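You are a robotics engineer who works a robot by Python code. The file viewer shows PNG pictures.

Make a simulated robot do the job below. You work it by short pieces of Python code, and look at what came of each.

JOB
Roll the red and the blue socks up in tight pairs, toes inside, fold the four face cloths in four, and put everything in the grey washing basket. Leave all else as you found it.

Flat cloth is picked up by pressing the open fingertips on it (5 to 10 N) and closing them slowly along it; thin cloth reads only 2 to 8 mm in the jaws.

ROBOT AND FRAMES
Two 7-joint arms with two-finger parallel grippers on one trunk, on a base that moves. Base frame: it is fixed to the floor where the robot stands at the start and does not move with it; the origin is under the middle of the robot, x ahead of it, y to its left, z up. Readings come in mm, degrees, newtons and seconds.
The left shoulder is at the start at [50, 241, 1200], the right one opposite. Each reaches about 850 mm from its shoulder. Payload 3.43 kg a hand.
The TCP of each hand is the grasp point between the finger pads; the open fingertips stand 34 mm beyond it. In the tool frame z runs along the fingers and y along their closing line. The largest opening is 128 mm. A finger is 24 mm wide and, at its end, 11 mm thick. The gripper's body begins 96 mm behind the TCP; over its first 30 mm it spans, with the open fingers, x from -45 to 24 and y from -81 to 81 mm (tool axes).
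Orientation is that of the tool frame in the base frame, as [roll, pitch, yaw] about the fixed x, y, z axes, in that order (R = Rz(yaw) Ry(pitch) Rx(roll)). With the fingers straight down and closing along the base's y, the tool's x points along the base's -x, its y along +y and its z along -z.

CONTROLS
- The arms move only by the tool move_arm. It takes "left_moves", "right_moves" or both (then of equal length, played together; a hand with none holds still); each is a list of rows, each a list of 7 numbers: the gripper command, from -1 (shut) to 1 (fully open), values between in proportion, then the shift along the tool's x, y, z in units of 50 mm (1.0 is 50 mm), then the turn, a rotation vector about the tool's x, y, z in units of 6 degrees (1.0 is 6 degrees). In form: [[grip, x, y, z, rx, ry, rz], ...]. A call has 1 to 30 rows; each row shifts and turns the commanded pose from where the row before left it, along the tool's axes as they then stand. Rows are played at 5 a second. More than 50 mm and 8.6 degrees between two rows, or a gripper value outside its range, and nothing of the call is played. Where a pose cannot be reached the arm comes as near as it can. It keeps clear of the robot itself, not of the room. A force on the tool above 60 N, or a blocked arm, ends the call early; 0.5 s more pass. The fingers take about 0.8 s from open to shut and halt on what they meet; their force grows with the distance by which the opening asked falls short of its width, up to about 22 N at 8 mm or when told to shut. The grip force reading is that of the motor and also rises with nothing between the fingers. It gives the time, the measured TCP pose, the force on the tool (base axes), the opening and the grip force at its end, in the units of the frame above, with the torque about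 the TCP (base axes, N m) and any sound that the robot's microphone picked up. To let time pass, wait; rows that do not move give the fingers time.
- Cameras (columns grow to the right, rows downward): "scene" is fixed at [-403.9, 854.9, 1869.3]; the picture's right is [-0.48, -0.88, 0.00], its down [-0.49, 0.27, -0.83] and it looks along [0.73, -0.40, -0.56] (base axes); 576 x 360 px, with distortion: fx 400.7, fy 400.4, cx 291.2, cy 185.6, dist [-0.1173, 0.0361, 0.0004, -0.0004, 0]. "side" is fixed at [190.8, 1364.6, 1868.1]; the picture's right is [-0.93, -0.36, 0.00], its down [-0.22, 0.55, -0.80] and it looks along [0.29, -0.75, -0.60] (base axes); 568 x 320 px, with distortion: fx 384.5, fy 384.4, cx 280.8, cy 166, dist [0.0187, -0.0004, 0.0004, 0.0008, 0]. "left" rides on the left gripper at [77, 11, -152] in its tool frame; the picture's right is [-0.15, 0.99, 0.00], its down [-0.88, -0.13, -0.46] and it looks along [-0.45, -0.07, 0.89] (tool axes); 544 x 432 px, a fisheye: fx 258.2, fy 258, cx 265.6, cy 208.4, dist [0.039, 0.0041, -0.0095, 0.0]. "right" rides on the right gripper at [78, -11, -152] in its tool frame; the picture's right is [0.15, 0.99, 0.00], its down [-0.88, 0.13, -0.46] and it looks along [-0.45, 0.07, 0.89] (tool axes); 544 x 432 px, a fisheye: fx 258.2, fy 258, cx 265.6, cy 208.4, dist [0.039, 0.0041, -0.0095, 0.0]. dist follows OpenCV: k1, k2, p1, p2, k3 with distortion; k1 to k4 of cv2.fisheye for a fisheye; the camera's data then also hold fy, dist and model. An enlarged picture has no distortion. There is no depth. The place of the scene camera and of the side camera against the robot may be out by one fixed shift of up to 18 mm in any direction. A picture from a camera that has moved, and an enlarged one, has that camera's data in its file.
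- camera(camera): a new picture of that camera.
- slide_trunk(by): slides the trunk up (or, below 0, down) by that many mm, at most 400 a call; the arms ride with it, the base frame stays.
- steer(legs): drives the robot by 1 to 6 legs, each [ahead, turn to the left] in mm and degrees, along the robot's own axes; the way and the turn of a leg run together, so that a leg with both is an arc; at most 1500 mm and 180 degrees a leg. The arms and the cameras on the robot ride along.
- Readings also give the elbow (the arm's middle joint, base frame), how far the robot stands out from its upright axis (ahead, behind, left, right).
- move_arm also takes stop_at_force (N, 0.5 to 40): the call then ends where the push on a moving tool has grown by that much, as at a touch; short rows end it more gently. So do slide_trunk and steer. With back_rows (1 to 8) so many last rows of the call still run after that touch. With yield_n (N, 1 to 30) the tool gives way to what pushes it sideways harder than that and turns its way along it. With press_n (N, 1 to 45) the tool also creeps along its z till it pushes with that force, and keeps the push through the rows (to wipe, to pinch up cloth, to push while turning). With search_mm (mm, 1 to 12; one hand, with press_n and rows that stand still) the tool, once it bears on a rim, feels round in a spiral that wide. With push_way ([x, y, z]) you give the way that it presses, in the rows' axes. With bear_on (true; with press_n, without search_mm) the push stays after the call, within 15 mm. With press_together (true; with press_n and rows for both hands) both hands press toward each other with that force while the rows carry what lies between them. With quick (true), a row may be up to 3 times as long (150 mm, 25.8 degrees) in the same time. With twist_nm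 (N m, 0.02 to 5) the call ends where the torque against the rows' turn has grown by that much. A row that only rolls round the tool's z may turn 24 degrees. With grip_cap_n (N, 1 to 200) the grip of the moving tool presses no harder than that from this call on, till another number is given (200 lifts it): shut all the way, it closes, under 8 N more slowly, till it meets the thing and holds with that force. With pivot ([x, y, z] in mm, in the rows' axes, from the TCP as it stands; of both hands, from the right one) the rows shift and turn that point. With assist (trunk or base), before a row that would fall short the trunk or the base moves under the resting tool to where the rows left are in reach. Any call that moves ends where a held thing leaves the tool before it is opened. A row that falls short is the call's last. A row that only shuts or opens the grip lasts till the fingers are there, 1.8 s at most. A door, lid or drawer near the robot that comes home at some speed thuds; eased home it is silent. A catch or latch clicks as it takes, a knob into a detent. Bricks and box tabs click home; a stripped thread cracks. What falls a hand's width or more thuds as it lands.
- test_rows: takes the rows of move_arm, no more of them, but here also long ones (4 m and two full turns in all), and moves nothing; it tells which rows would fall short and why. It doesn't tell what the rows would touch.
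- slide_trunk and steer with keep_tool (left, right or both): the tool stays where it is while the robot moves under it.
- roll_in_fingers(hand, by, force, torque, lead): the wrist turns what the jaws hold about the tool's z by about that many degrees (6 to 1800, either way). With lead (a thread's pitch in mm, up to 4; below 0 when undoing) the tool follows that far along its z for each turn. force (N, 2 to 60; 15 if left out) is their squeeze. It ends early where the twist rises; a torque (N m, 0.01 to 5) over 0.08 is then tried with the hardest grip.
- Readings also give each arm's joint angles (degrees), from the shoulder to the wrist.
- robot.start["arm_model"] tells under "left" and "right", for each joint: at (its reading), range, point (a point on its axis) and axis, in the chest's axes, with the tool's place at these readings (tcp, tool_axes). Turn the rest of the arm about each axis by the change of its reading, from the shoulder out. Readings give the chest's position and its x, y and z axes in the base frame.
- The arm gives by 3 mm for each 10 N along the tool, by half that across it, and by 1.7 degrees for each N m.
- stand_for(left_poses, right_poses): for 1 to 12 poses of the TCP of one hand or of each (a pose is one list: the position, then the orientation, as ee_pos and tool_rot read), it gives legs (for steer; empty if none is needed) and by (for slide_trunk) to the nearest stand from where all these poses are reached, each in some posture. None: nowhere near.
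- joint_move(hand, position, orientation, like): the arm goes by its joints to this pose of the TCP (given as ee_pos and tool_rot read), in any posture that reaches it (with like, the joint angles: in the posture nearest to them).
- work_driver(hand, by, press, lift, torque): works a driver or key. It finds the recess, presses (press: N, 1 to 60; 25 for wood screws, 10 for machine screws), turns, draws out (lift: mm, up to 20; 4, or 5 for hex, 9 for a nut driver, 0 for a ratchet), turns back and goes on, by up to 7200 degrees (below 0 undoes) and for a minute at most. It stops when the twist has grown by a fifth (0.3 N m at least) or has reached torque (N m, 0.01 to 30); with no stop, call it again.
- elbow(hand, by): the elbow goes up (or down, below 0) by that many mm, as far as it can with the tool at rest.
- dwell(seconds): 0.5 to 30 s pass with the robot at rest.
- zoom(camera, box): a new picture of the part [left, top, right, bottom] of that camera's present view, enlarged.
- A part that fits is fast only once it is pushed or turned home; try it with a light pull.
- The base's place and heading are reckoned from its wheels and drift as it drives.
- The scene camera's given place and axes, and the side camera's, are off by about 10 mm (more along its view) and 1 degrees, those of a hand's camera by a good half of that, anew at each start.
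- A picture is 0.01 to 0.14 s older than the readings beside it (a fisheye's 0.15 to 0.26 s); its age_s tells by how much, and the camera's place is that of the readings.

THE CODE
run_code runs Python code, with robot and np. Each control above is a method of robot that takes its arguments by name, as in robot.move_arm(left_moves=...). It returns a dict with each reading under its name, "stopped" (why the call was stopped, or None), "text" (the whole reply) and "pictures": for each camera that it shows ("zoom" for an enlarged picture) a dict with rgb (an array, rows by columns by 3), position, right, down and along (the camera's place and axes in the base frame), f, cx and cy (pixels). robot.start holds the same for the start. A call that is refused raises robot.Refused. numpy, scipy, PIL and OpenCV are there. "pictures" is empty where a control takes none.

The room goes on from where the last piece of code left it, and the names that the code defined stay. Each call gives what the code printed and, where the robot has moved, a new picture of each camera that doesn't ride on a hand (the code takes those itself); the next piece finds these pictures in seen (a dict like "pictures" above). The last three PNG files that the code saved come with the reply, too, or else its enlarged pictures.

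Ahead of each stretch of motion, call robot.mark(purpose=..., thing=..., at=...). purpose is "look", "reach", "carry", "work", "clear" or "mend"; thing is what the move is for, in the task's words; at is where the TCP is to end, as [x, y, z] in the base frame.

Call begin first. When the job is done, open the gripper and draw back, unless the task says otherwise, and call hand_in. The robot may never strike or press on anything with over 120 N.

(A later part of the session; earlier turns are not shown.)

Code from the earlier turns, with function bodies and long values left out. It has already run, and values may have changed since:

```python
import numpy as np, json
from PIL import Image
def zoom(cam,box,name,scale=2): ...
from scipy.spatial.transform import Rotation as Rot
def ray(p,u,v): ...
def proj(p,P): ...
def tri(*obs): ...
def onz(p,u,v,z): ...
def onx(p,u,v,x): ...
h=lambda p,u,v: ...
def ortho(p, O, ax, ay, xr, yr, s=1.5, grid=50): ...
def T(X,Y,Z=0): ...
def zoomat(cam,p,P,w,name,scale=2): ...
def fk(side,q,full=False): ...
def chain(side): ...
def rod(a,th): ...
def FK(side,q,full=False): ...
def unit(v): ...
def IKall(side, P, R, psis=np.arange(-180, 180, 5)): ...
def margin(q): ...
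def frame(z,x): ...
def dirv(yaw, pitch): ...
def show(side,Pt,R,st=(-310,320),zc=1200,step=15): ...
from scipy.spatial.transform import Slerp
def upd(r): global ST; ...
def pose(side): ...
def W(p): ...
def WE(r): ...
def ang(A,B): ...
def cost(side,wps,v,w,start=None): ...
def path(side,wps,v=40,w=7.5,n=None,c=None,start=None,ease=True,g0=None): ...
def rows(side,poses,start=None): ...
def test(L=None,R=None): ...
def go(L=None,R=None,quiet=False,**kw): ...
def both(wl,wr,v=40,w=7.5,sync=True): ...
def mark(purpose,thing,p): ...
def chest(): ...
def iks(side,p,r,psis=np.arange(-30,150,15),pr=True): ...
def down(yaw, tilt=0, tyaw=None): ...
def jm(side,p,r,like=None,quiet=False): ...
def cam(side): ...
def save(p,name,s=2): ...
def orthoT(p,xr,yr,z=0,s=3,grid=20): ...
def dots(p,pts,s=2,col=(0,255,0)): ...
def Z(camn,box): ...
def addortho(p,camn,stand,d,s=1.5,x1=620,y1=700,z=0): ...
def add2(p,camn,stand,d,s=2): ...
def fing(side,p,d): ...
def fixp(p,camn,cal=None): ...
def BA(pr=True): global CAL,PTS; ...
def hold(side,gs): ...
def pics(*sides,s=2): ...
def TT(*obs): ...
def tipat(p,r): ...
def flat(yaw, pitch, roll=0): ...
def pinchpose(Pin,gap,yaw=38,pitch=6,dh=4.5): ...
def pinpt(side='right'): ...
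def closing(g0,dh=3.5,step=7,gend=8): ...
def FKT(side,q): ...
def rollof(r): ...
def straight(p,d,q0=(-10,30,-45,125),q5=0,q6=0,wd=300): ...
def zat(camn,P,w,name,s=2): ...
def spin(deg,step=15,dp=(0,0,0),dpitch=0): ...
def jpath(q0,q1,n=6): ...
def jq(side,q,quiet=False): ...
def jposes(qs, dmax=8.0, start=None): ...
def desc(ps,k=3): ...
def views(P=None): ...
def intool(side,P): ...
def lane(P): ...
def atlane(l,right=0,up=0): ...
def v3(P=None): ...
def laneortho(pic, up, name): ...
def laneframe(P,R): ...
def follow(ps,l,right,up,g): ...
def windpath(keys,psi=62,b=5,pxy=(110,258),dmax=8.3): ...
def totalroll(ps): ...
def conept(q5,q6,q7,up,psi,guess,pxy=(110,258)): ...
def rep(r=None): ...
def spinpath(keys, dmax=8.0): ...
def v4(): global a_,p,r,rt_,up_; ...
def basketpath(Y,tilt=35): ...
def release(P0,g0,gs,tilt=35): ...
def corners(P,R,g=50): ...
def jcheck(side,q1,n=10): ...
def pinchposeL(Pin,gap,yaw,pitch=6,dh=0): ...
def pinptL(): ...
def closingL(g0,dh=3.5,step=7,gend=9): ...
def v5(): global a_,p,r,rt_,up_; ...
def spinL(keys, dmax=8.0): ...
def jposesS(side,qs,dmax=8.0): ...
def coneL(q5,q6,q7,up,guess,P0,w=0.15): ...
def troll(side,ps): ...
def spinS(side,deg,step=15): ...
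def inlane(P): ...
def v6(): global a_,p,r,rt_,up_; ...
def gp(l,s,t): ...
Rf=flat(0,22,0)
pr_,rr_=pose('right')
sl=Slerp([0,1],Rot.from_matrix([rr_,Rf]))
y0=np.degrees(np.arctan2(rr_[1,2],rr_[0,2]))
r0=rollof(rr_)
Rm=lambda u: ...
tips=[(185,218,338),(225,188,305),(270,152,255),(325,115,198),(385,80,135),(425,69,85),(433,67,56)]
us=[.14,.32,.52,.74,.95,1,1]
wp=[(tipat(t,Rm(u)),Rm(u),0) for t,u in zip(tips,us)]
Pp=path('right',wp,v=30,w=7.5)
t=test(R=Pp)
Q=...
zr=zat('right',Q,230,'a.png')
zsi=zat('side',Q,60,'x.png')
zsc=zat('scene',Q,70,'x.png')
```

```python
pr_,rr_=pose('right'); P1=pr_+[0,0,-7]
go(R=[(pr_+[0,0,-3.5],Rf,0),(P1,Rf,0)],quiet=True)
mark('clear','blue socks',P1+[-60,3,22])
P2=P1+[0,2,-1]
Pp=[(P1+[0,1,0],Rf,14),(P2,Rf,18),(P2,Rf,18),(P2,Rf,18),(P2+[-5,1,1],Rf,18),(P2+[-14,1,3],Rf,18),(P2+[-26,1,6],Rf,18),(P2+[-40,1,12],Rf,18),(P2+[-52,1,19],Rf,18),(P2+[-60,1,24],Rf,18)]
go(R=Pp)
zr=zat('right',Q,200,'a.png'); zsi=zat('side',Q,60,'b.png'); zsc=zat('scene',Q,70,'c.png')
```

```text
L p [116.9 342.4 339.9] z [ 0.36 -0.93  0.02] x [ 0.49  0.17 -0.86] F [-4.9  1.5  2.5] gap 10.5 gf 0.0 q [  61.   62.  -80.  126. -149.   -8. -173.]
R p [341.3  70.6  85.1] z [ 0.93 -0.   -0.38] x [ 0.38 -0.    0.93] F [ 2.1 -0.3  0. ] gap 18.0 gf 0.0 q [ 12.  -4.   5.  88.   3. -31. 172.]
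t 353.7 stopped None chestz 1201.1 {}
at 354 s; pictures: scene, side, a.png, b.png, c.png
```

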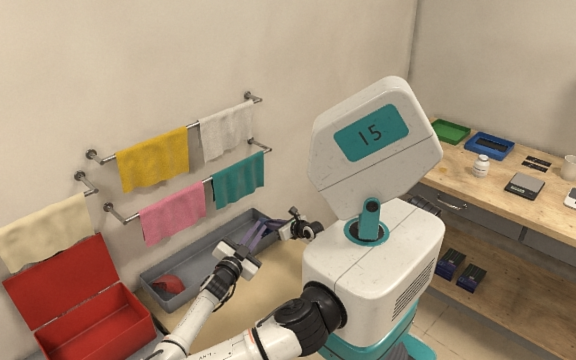

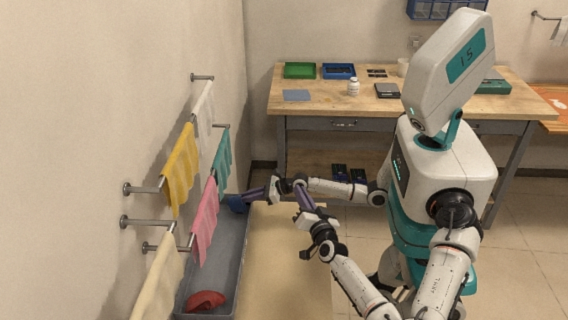

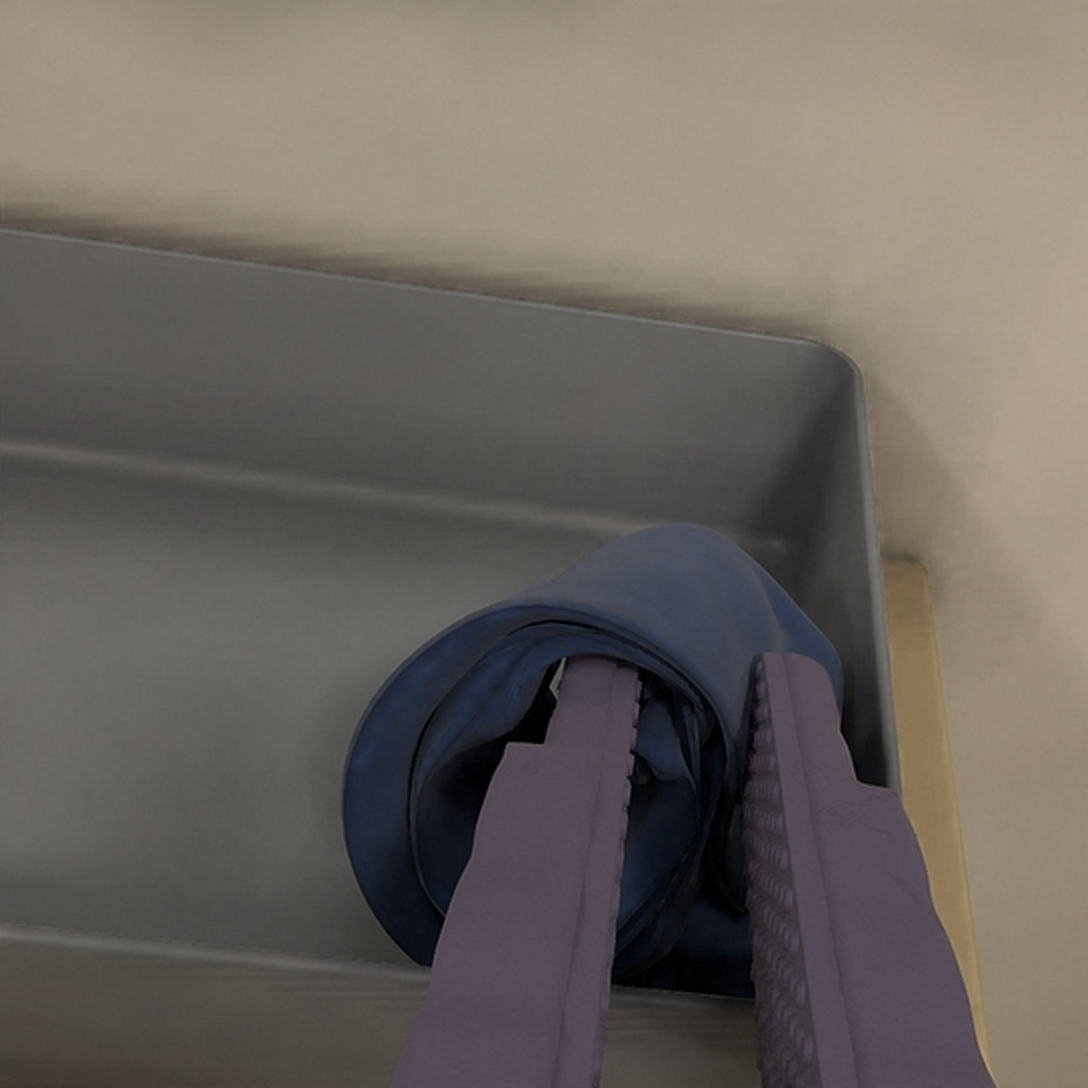

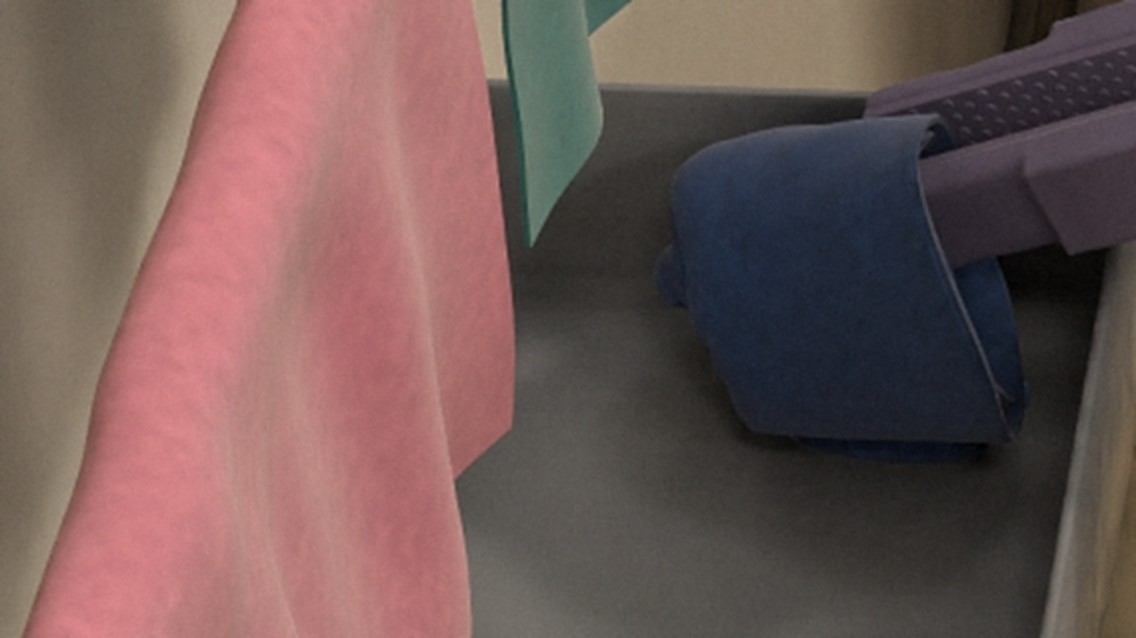

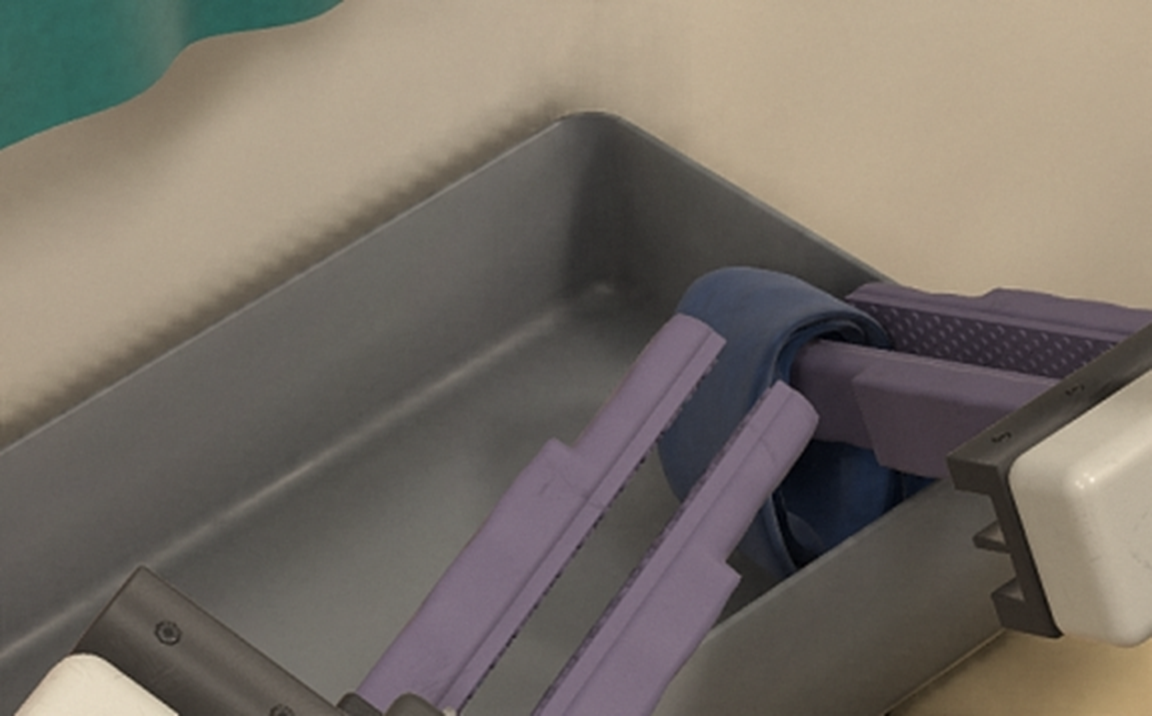

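```python
mark('mend','blue socks',tipat([438,71,36],Rf))
wp=[(tipat([425,70,66],Rf),Rf,18),(tipat([438,70,52],Rf),Rf,18),(tipat([438,71,36],Rf),Rf,18)]
go(R=path('right',wp,v=12))
zr=zat('right',Q,200,'a.png'); zsi=zat('side',Q,60,'b.png'); zsc=zat('scene',Q,70,'c.png')
```

```text
L p [116.7 341.9 340. ] z [ 0.36 -0.93  0.02] x [ 0.49  0.17 -0.86] F [-5.1  2.5  2.2] gap 10.5 gf 0.0 q [  61.   62.  -80.  126. -149.   -8. -173.]
R p [407.1  70.8  49.8] z [ 0.93 -0.   -0.37] x [0.37 0.   0.93] F [ 4.6 -1.7  2.6] gap 18.0 gf 0.3 q [ 26.  -8.  14.  62.  11. -20. 153.]
t 356.4 stopped None chestz 1200.7 {}
at 357 s; pictures: scene, side, a.png, b.png, c.png
```

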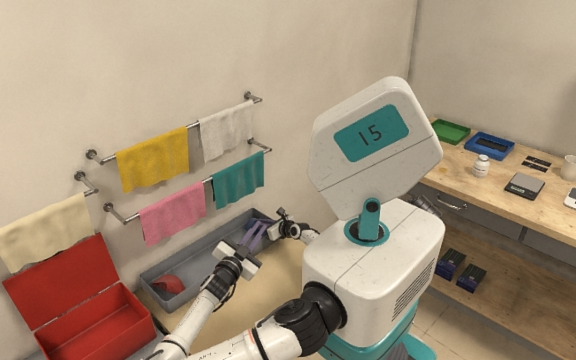

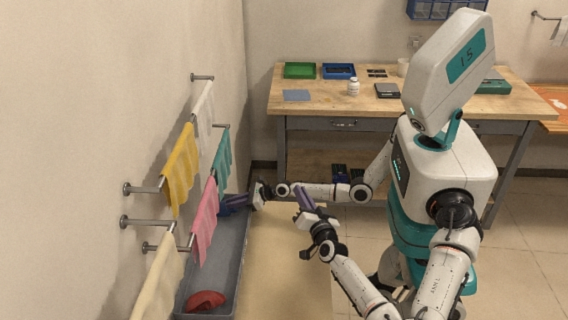

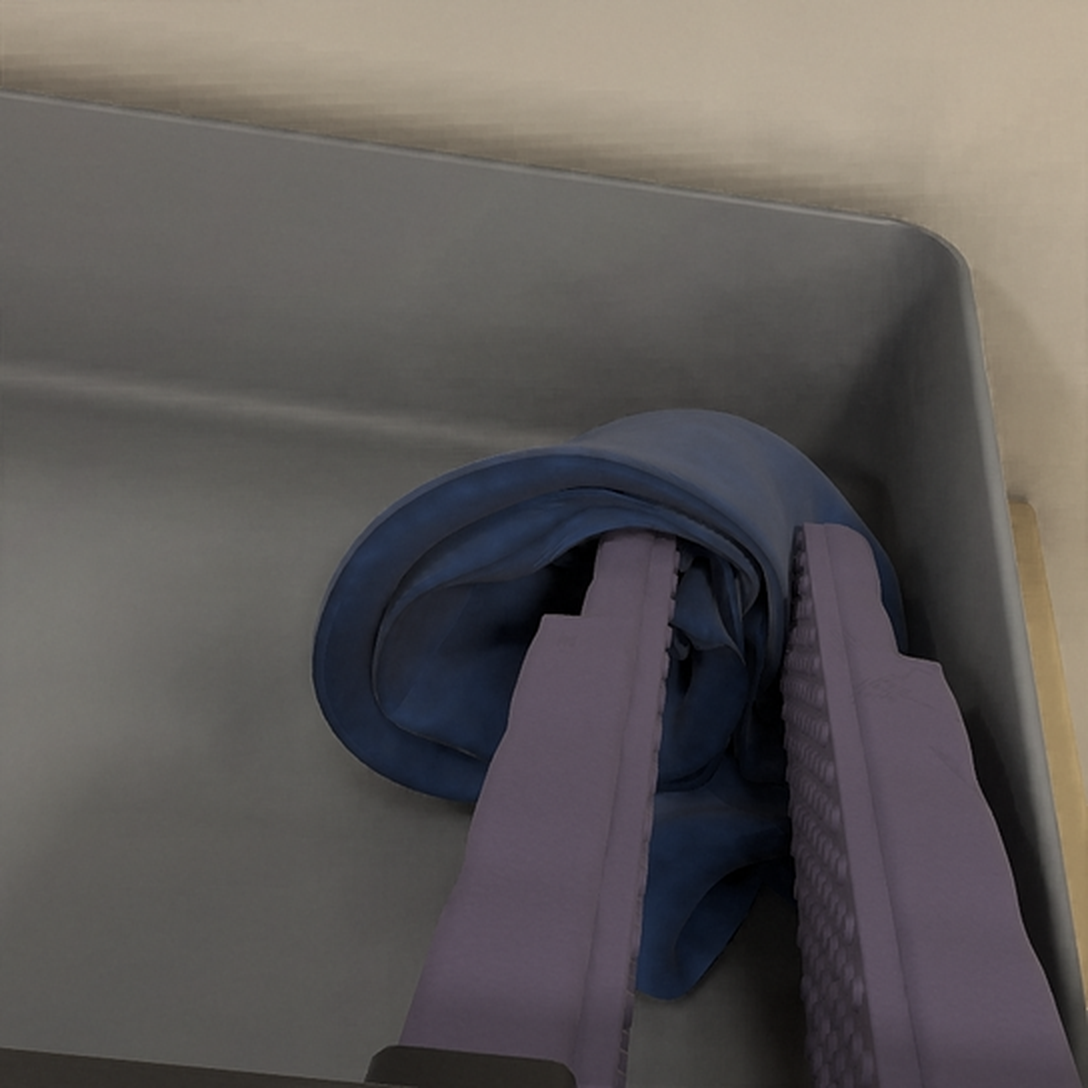

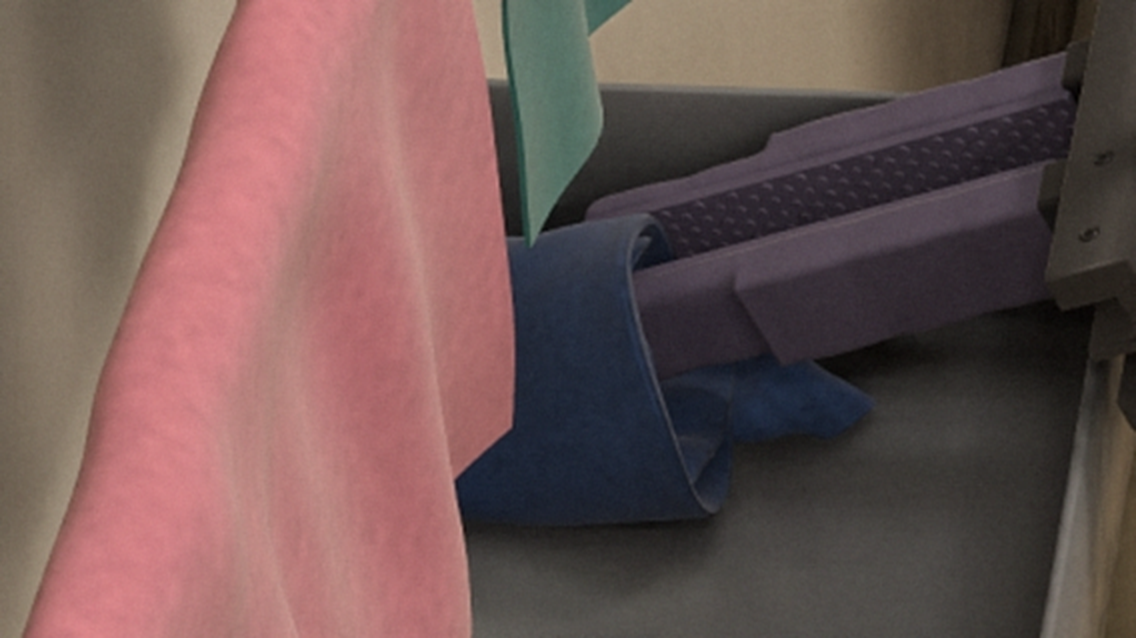

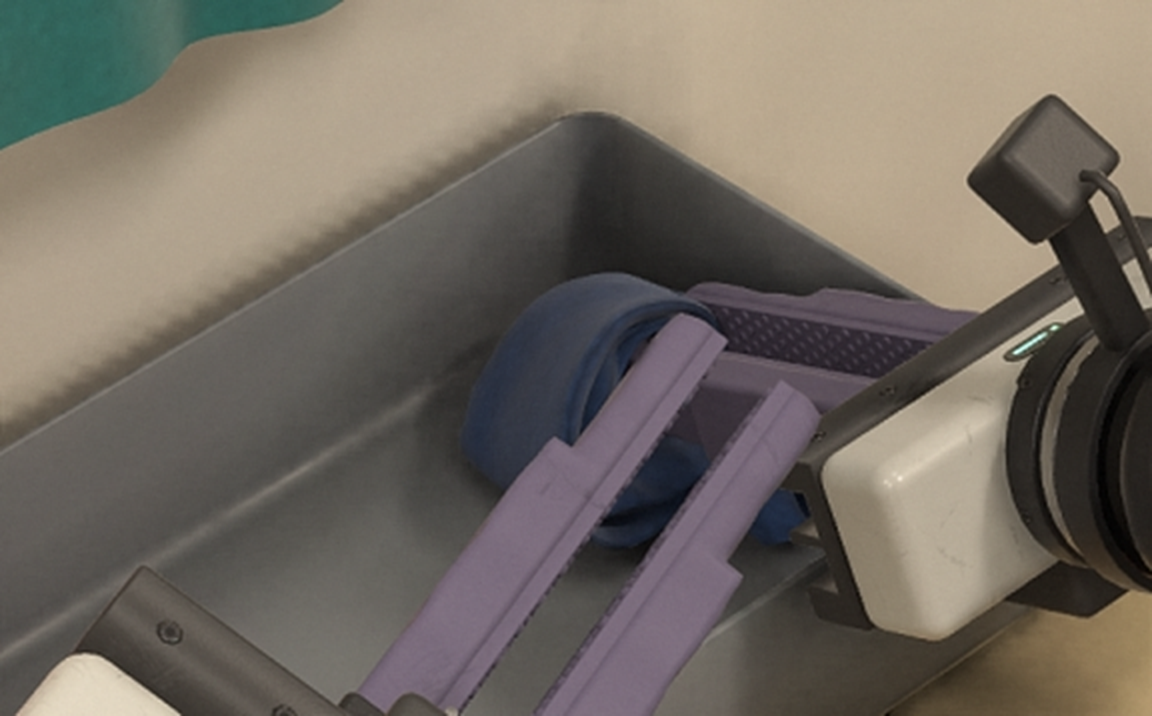

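```python
R25=flat(0,25,0); R23=flat(0,23,0)
mark('mend','blue socks',tipat([408,71,37],R25))
wp=[(tipat([437,71,56],Rf),Rf,18),(tipat([424,71,59],R23),R23,18),(tipat([410,71,55],R25),R25,18),(tipat([408,71,37],R25),R25,18)]
go(R=path('right',wp,v=9))
zr=zat('right',Q,200,'a.png'); zsi=zat('side',Q,60,'b.png'); zsc=zat('scene',Q,70,'c.png')
```

```text
L p [116.  342.2 340.2] z [ 0.36 -0.93  0.02] x [ 0.49  0.17 -0.86] F [-5.   1.8  2. ] gap 10.5 gf 0.1 q [  61.   62.  -80.  126. -149.   -8. -173.]
R p [377.4  70.6  57. ] z [ 0.91  0.   -0.42] x [0.42 0.   0.91] F [ 2.5 -1.2  9.9] gap 18.0 gf 0.6 q [ 21. -11.  17.  74.   8. -29. 153.]
t 358.7 stopped None chestz 1200.9 {}
at 359 s; pictures: scene, side, a.png, b.png, c.png
```

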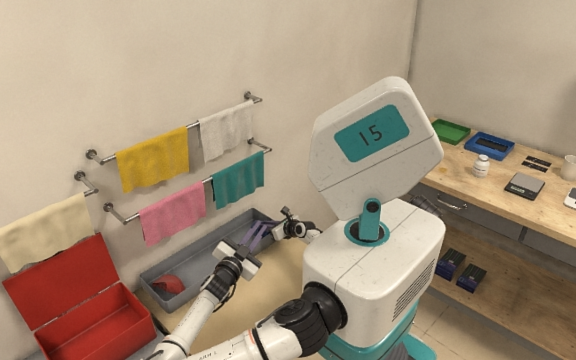

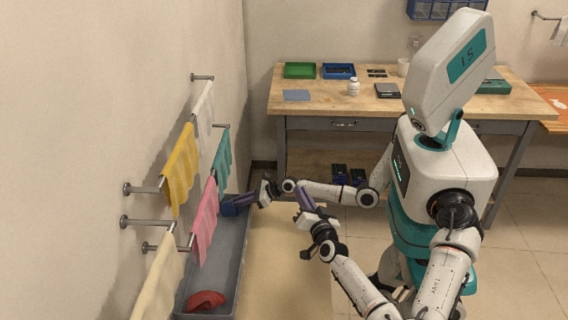

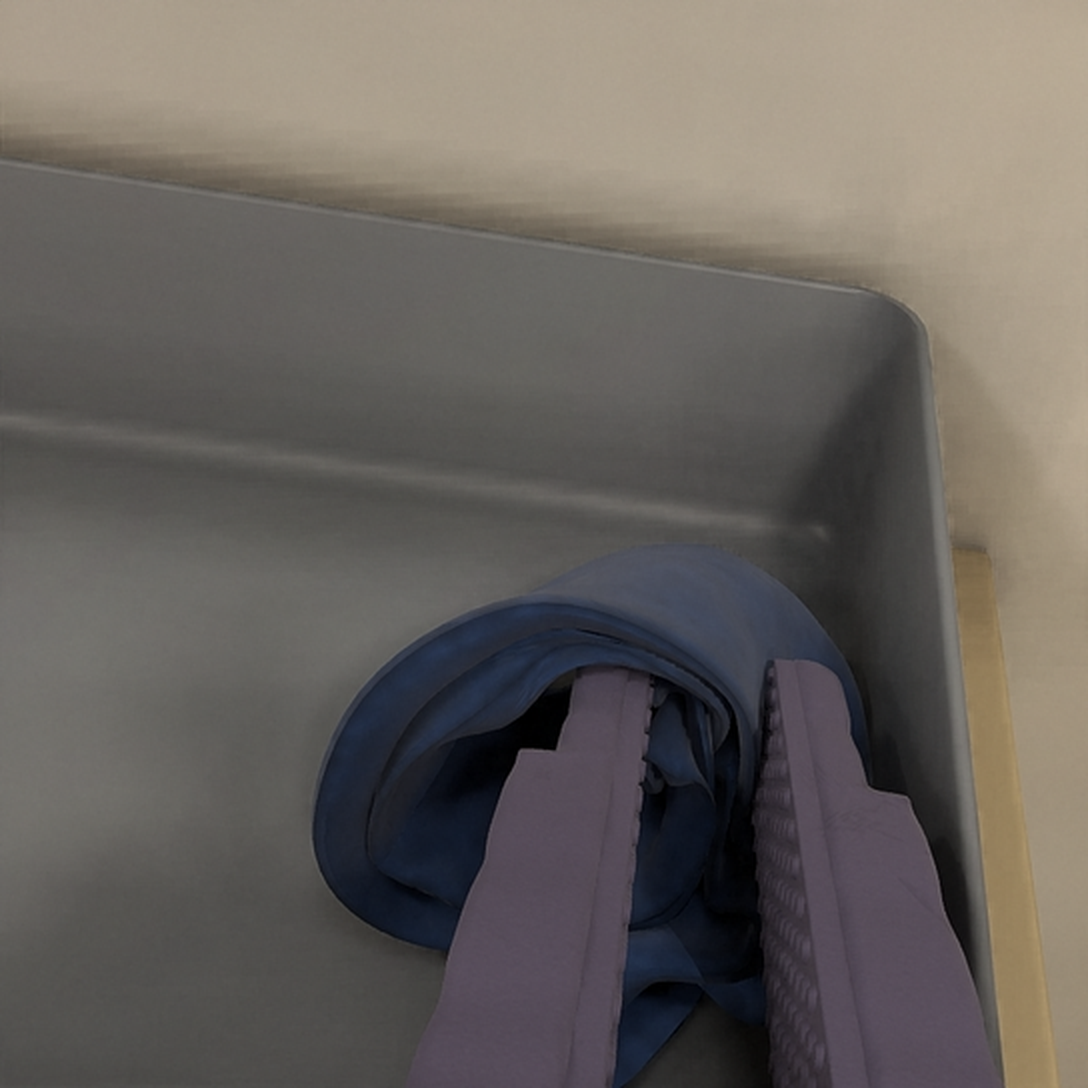

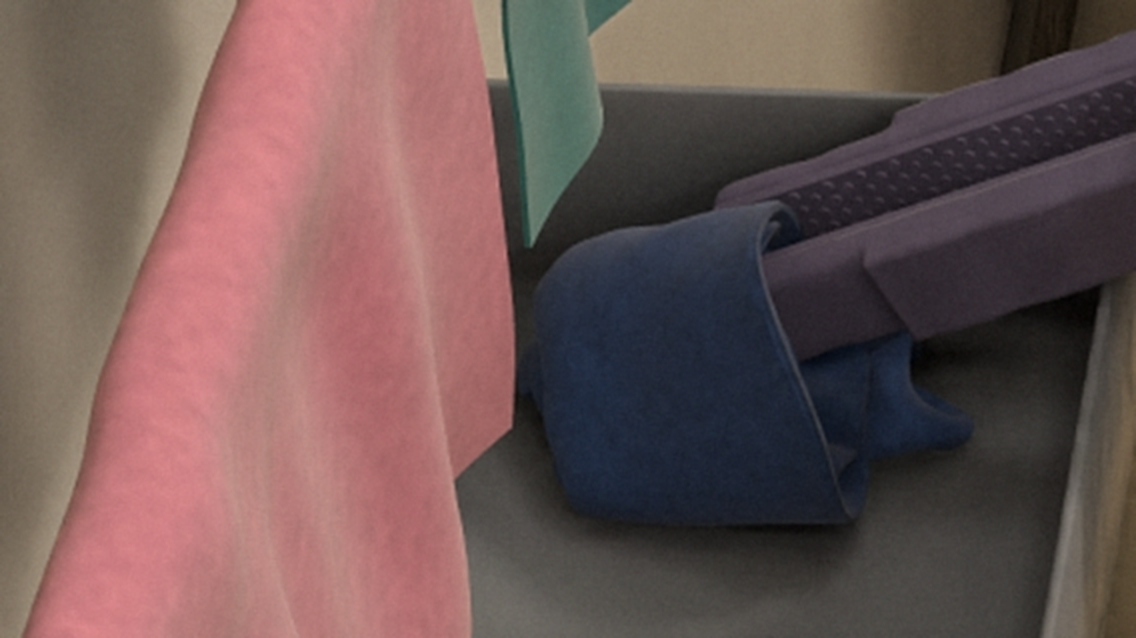

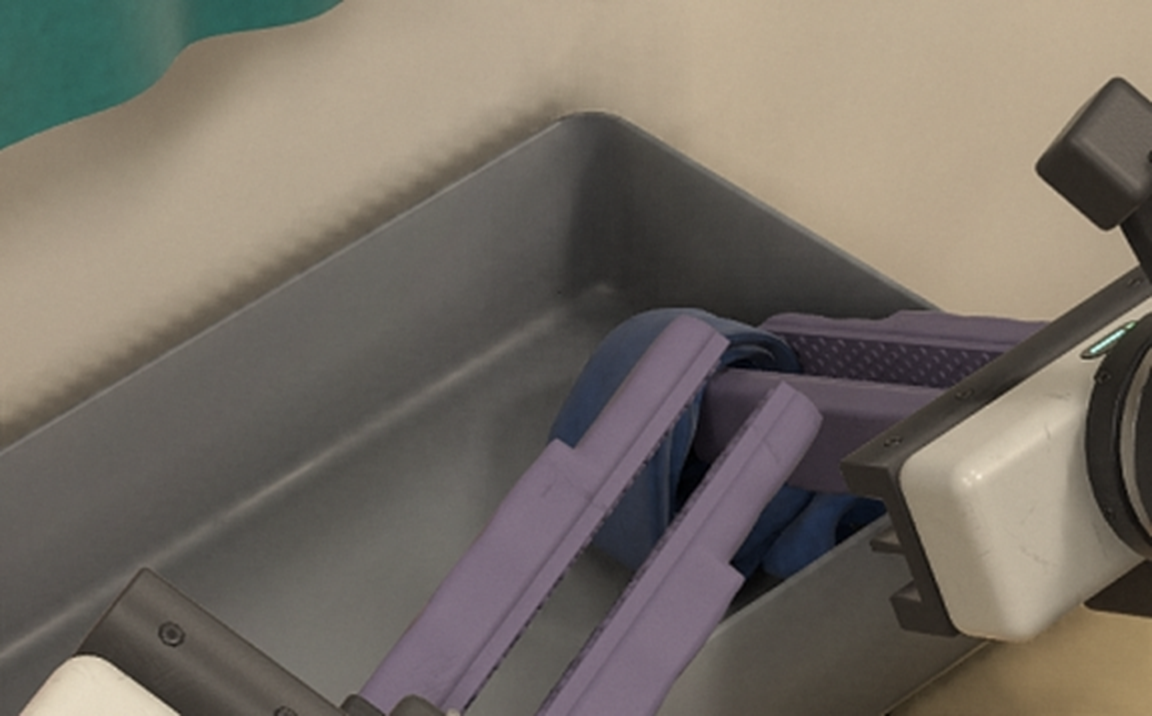

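```python
R35=flat(0,35,0); R30=flat(0,30,0)
P1=tipat([407,72,28],R35); P2=P1-R35[:,2]*55
mark('clear','blue socks',P2)
Pp=path('right',[(tipat([408,71.5,36],R30),R30,18),(P1,R35,18)],v=6,w=3,ease=False)
Pp+=[(P1-R35[:,2]*d,R35,18) for d in (0,8,22,40,55)]
go(R=Pp)
zr=zat('right',Q,200,'a.png'); zsi=zat('side',Q,60,'b.png'); zsc=zat('scene',Q,70,'c.png')
```

```text
L p [117.  342.  339.8] z [ 0.36 -0.93  0.02] x [ 0.49  0.17 -0.86] F [-5.5  1.8  2. ] gap 10.5 gf 0.1 q [  61.   62.  -80.  126. -149.   -8. -173.]
R p [333.5  72.2  72.5] z [ 0.82 -0.   -0.58] x [ 0.58 -0.    0.82] F [ 1.9  0.7 -1. ] gap 18.0 gf 0.3 q [ 18. -13.  16.  89.  -2. -50. 161.]
t 361.4 stopped None chestz 1200.4 {}
at 361 s; pictures: scene, side, a.png, b.png, c.png
```

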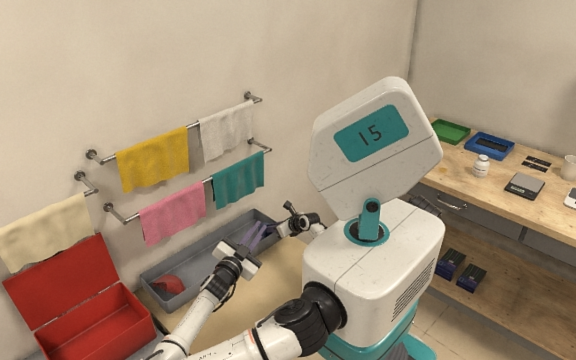

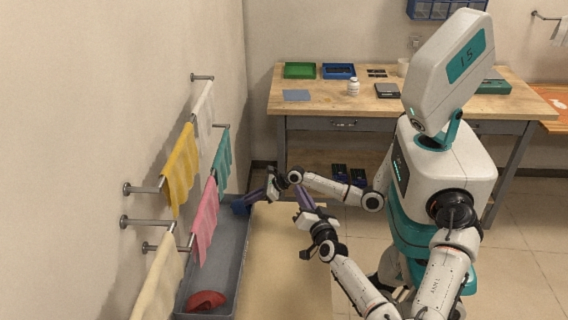

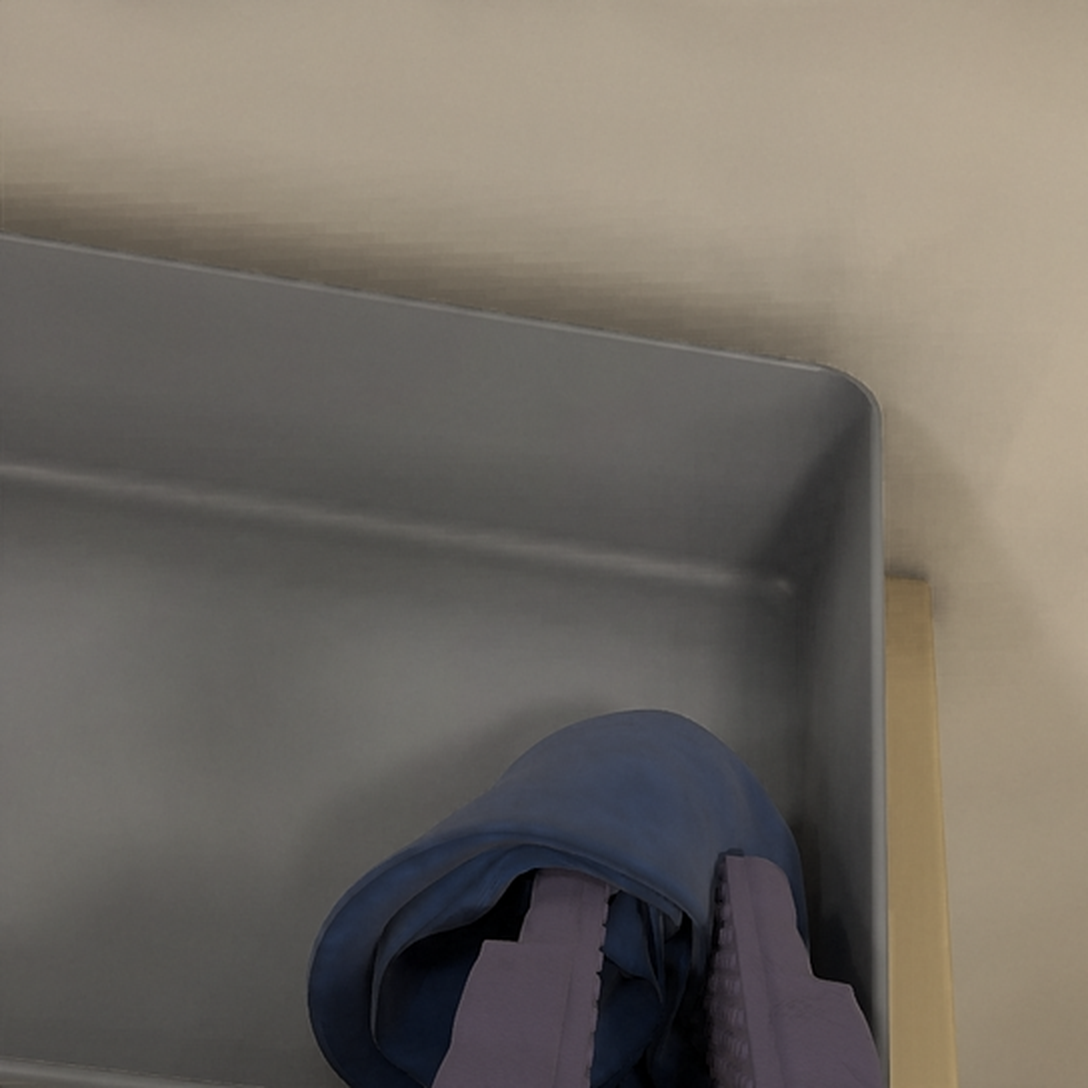

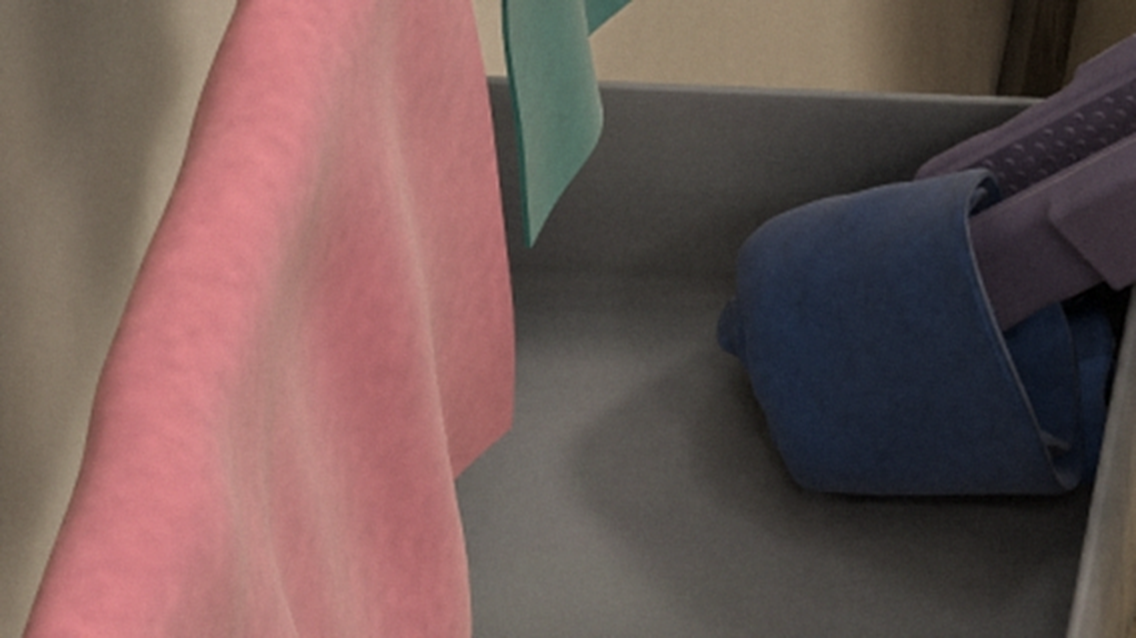

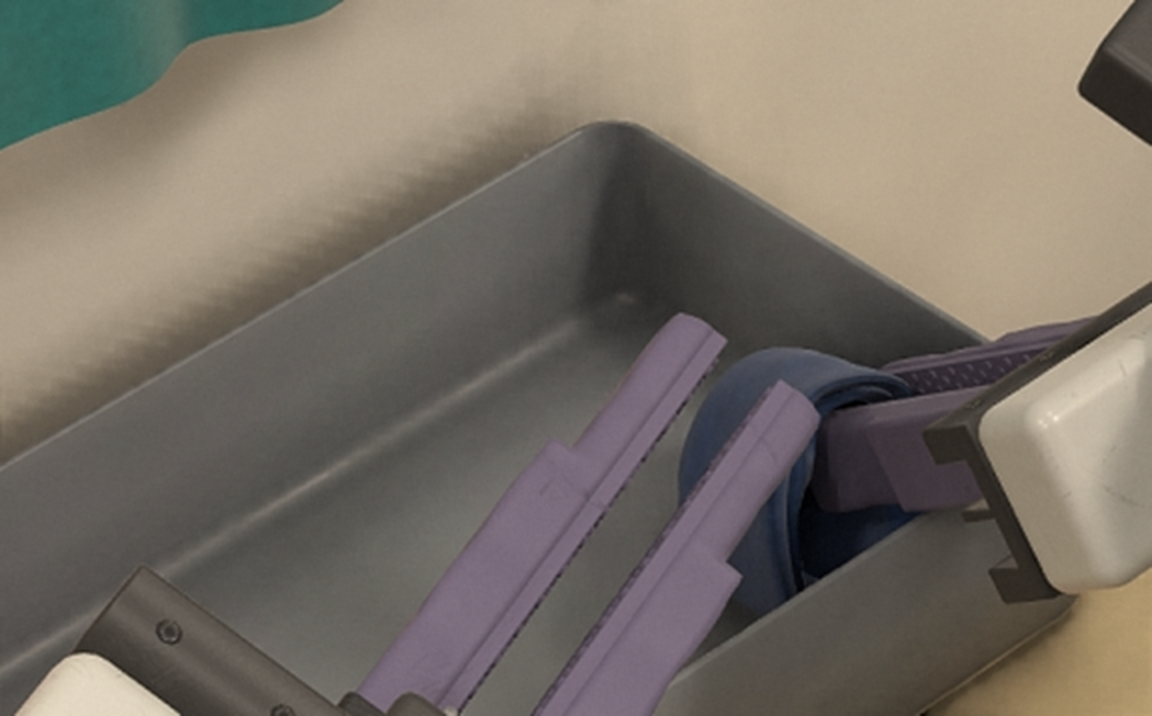

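```python
pr_,rr_=pose('right'); cpt=np.array([12,0,17.]); C0=pr_+rr_@cpt; print(C0)
Pp=[]
for u in (.15,.4,.65,.88,1):
    R_=flat(0,35+30*u,0); Pp.append((C0+[0,0,-7*u]-R_@cpt,R_,18))
P_,R_,_=Pp[-1]
Pp+=[(P_-R_[:,2]*d,R_,18) for d in (3,14,30,45)]
print([corners(a,b,18)[:,0].max().round() for a,b,c in Pp])
mark('clear','blue socks',Pp[-1][0])
t=test(R=Pp)
if 'every row' in t:
    go(R=Pp)
    Q=np.array([375,90,35.]); zr=zat('right',Q,200,'a.png'); zsi=zat('side',Q,60,'b.png'); zsc=zat('scene',Q,70,'c.png')
```

```text
[354.35  72.16  72.51]
[np.float64(367.0), np.float64(366.0), np.float64(364.0), np.float64(362.0), np.float64(370.0), np.float64(369.0), np.float64(364.0), np.float64(357.0), np.float64(351.0)]
test 9 rows: every row is in reach
L p [116.9 341.9 339.8] z [ 0.36 -0.93  0.02] x [ 0.49  0.17 -0.86] F [-5.5  1.6  2.2] gap 10.5 gf 0.0 q [  61.   62.  -80.  126. -149.   -8. -173.]
R p [317.5  72.4 117.2] z [ 0.42  0.   -0.91] x [ 0.91 -0.    0.42] F [2.3 0.5 0.7] gap 18.0 gf 0.2 q [ 38. -11.  14.  81. -13. -92. 168.]
t 363.6 stopped None chestz 1200.0 {}
at 364 s; pictures: scene, side, a.png, b.png, c.png
```

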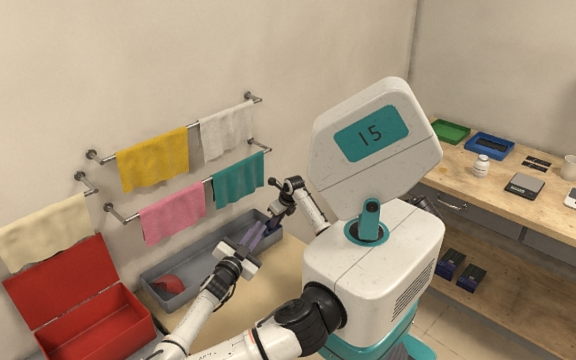

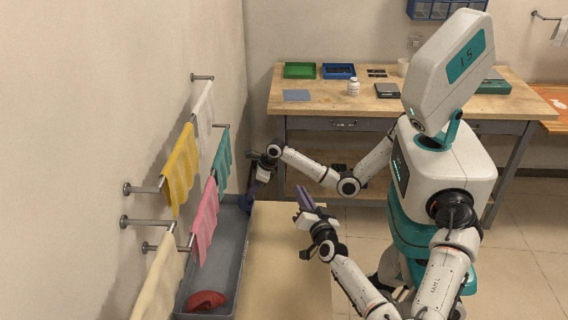

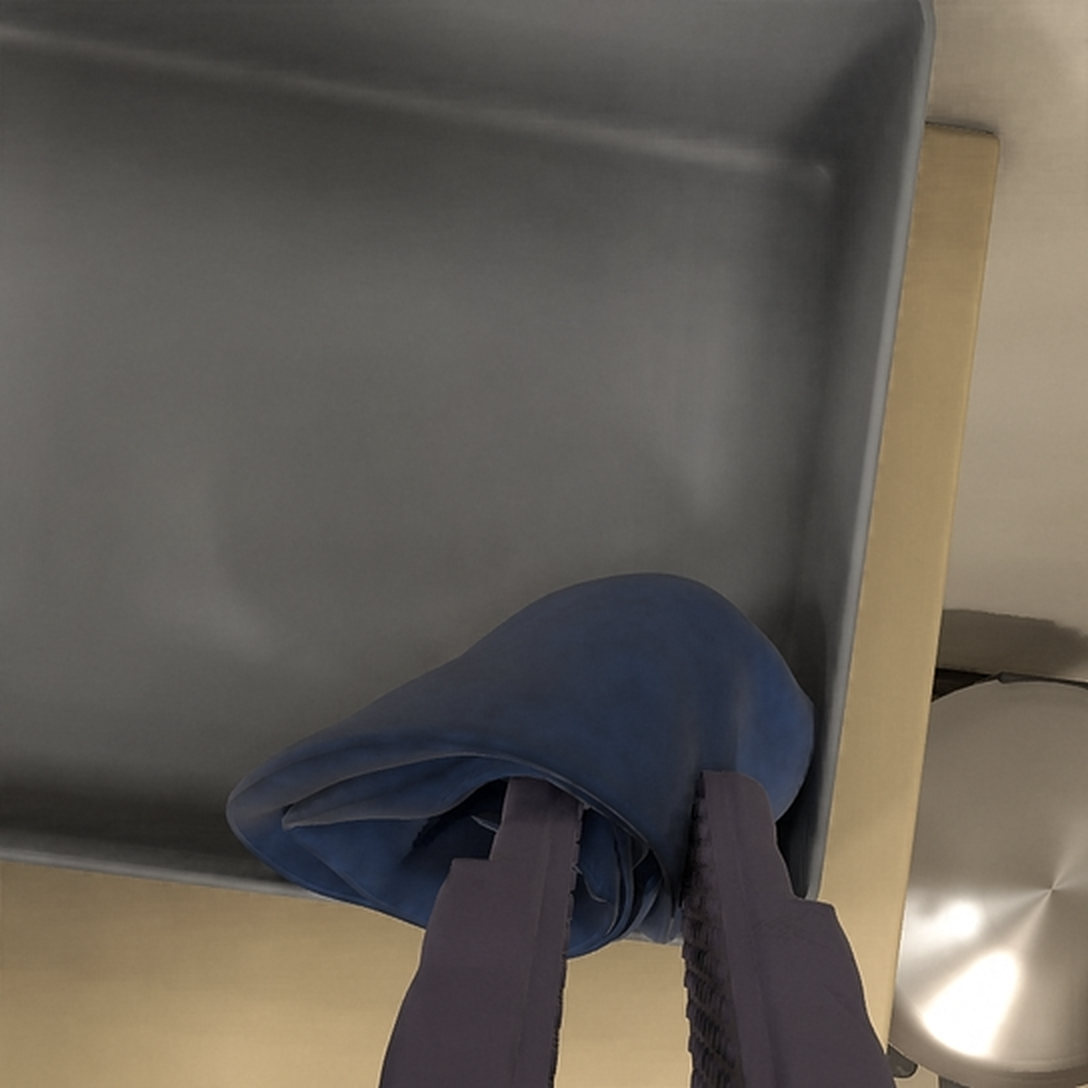

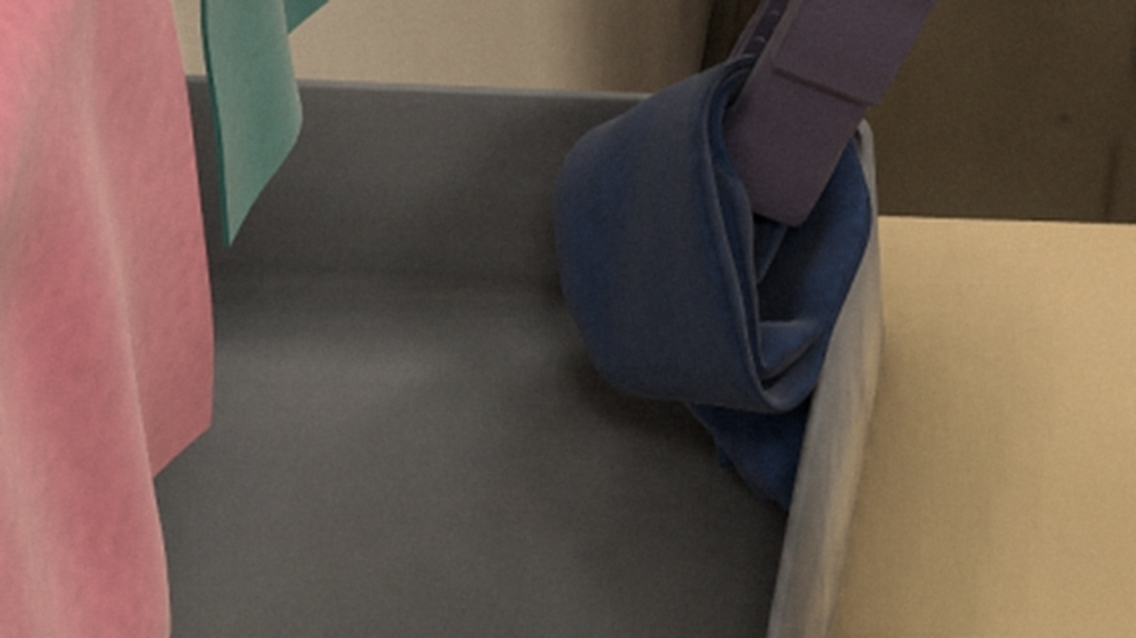

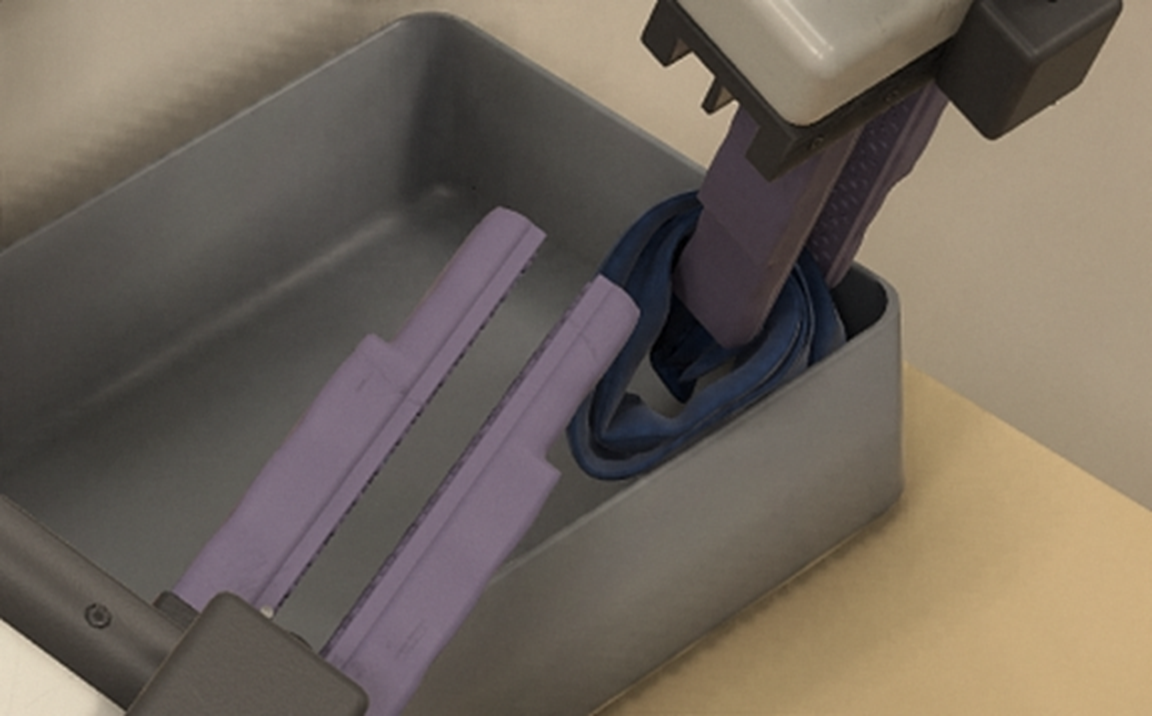

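```python
mark('mend','blue socks',tipat([400,86,105],flat(0,32,0)))
pr_,rr_=pose('right')
go(R=hold('right',[12,6,0,0,0]))
wp=[(tipat([355,77,103],flat(0,55,0)),flat(0,55,0),0),(tipat([408,88,105],flat(0,30,0)),flat(0,30,0),0)]
go(R=path('right',wp,v=16,w=6))
Q=np.array([415,100,70.]); zr=zat('right',Q,200,'a.png'); zsi=zat('side',Q,60,'b.png'); zsc=zat('scene',Q,70,'c.png')
```

```text
L p [116.8 342.  339.8] z [ 0.36 -0.93  0.02] x [ 0.49  0.17 -0.86] F [-5.6  1.7  2.2] gap 10.5 gf 0.1 q [  61.   62.  -80.  126. -149.   -8. -173.]
R p [317.9  72.5 116.9] z [ 0.42  0.   -0.91] x [ 0.91 -0.    0.42] F [2.  0.7 0. ] gap 8.8 gf 20.4 q [ 38. -11.  14.  81. -13. -91. 168.]
t 365.3 stopped None chestz 1200.0 {}
L p [116.9 341.9 339.8] z [ 0.36 -0.93  0.02] x [ 0.49  0.17 -0.86] F [-5.7  1.7  1.8] gap 10.5 gf 0.0 q [  61.   62.  -80.  126. -149.   -8. -173.]
R p [378.1  87.7 122.1] z [ 0.87  0.   -0.5 ] x [0.5  0.01 0.87] F [ 0.7 -0.8  0.2] gap 8.8 gf 20.9 q [ 24. -12.  12.  84.  -4. -47. 165.]
t 367.1 stopped None chestz 1200.3 {}
at 368 s; pictures: scene, side, a.png, b.png, c.png
```

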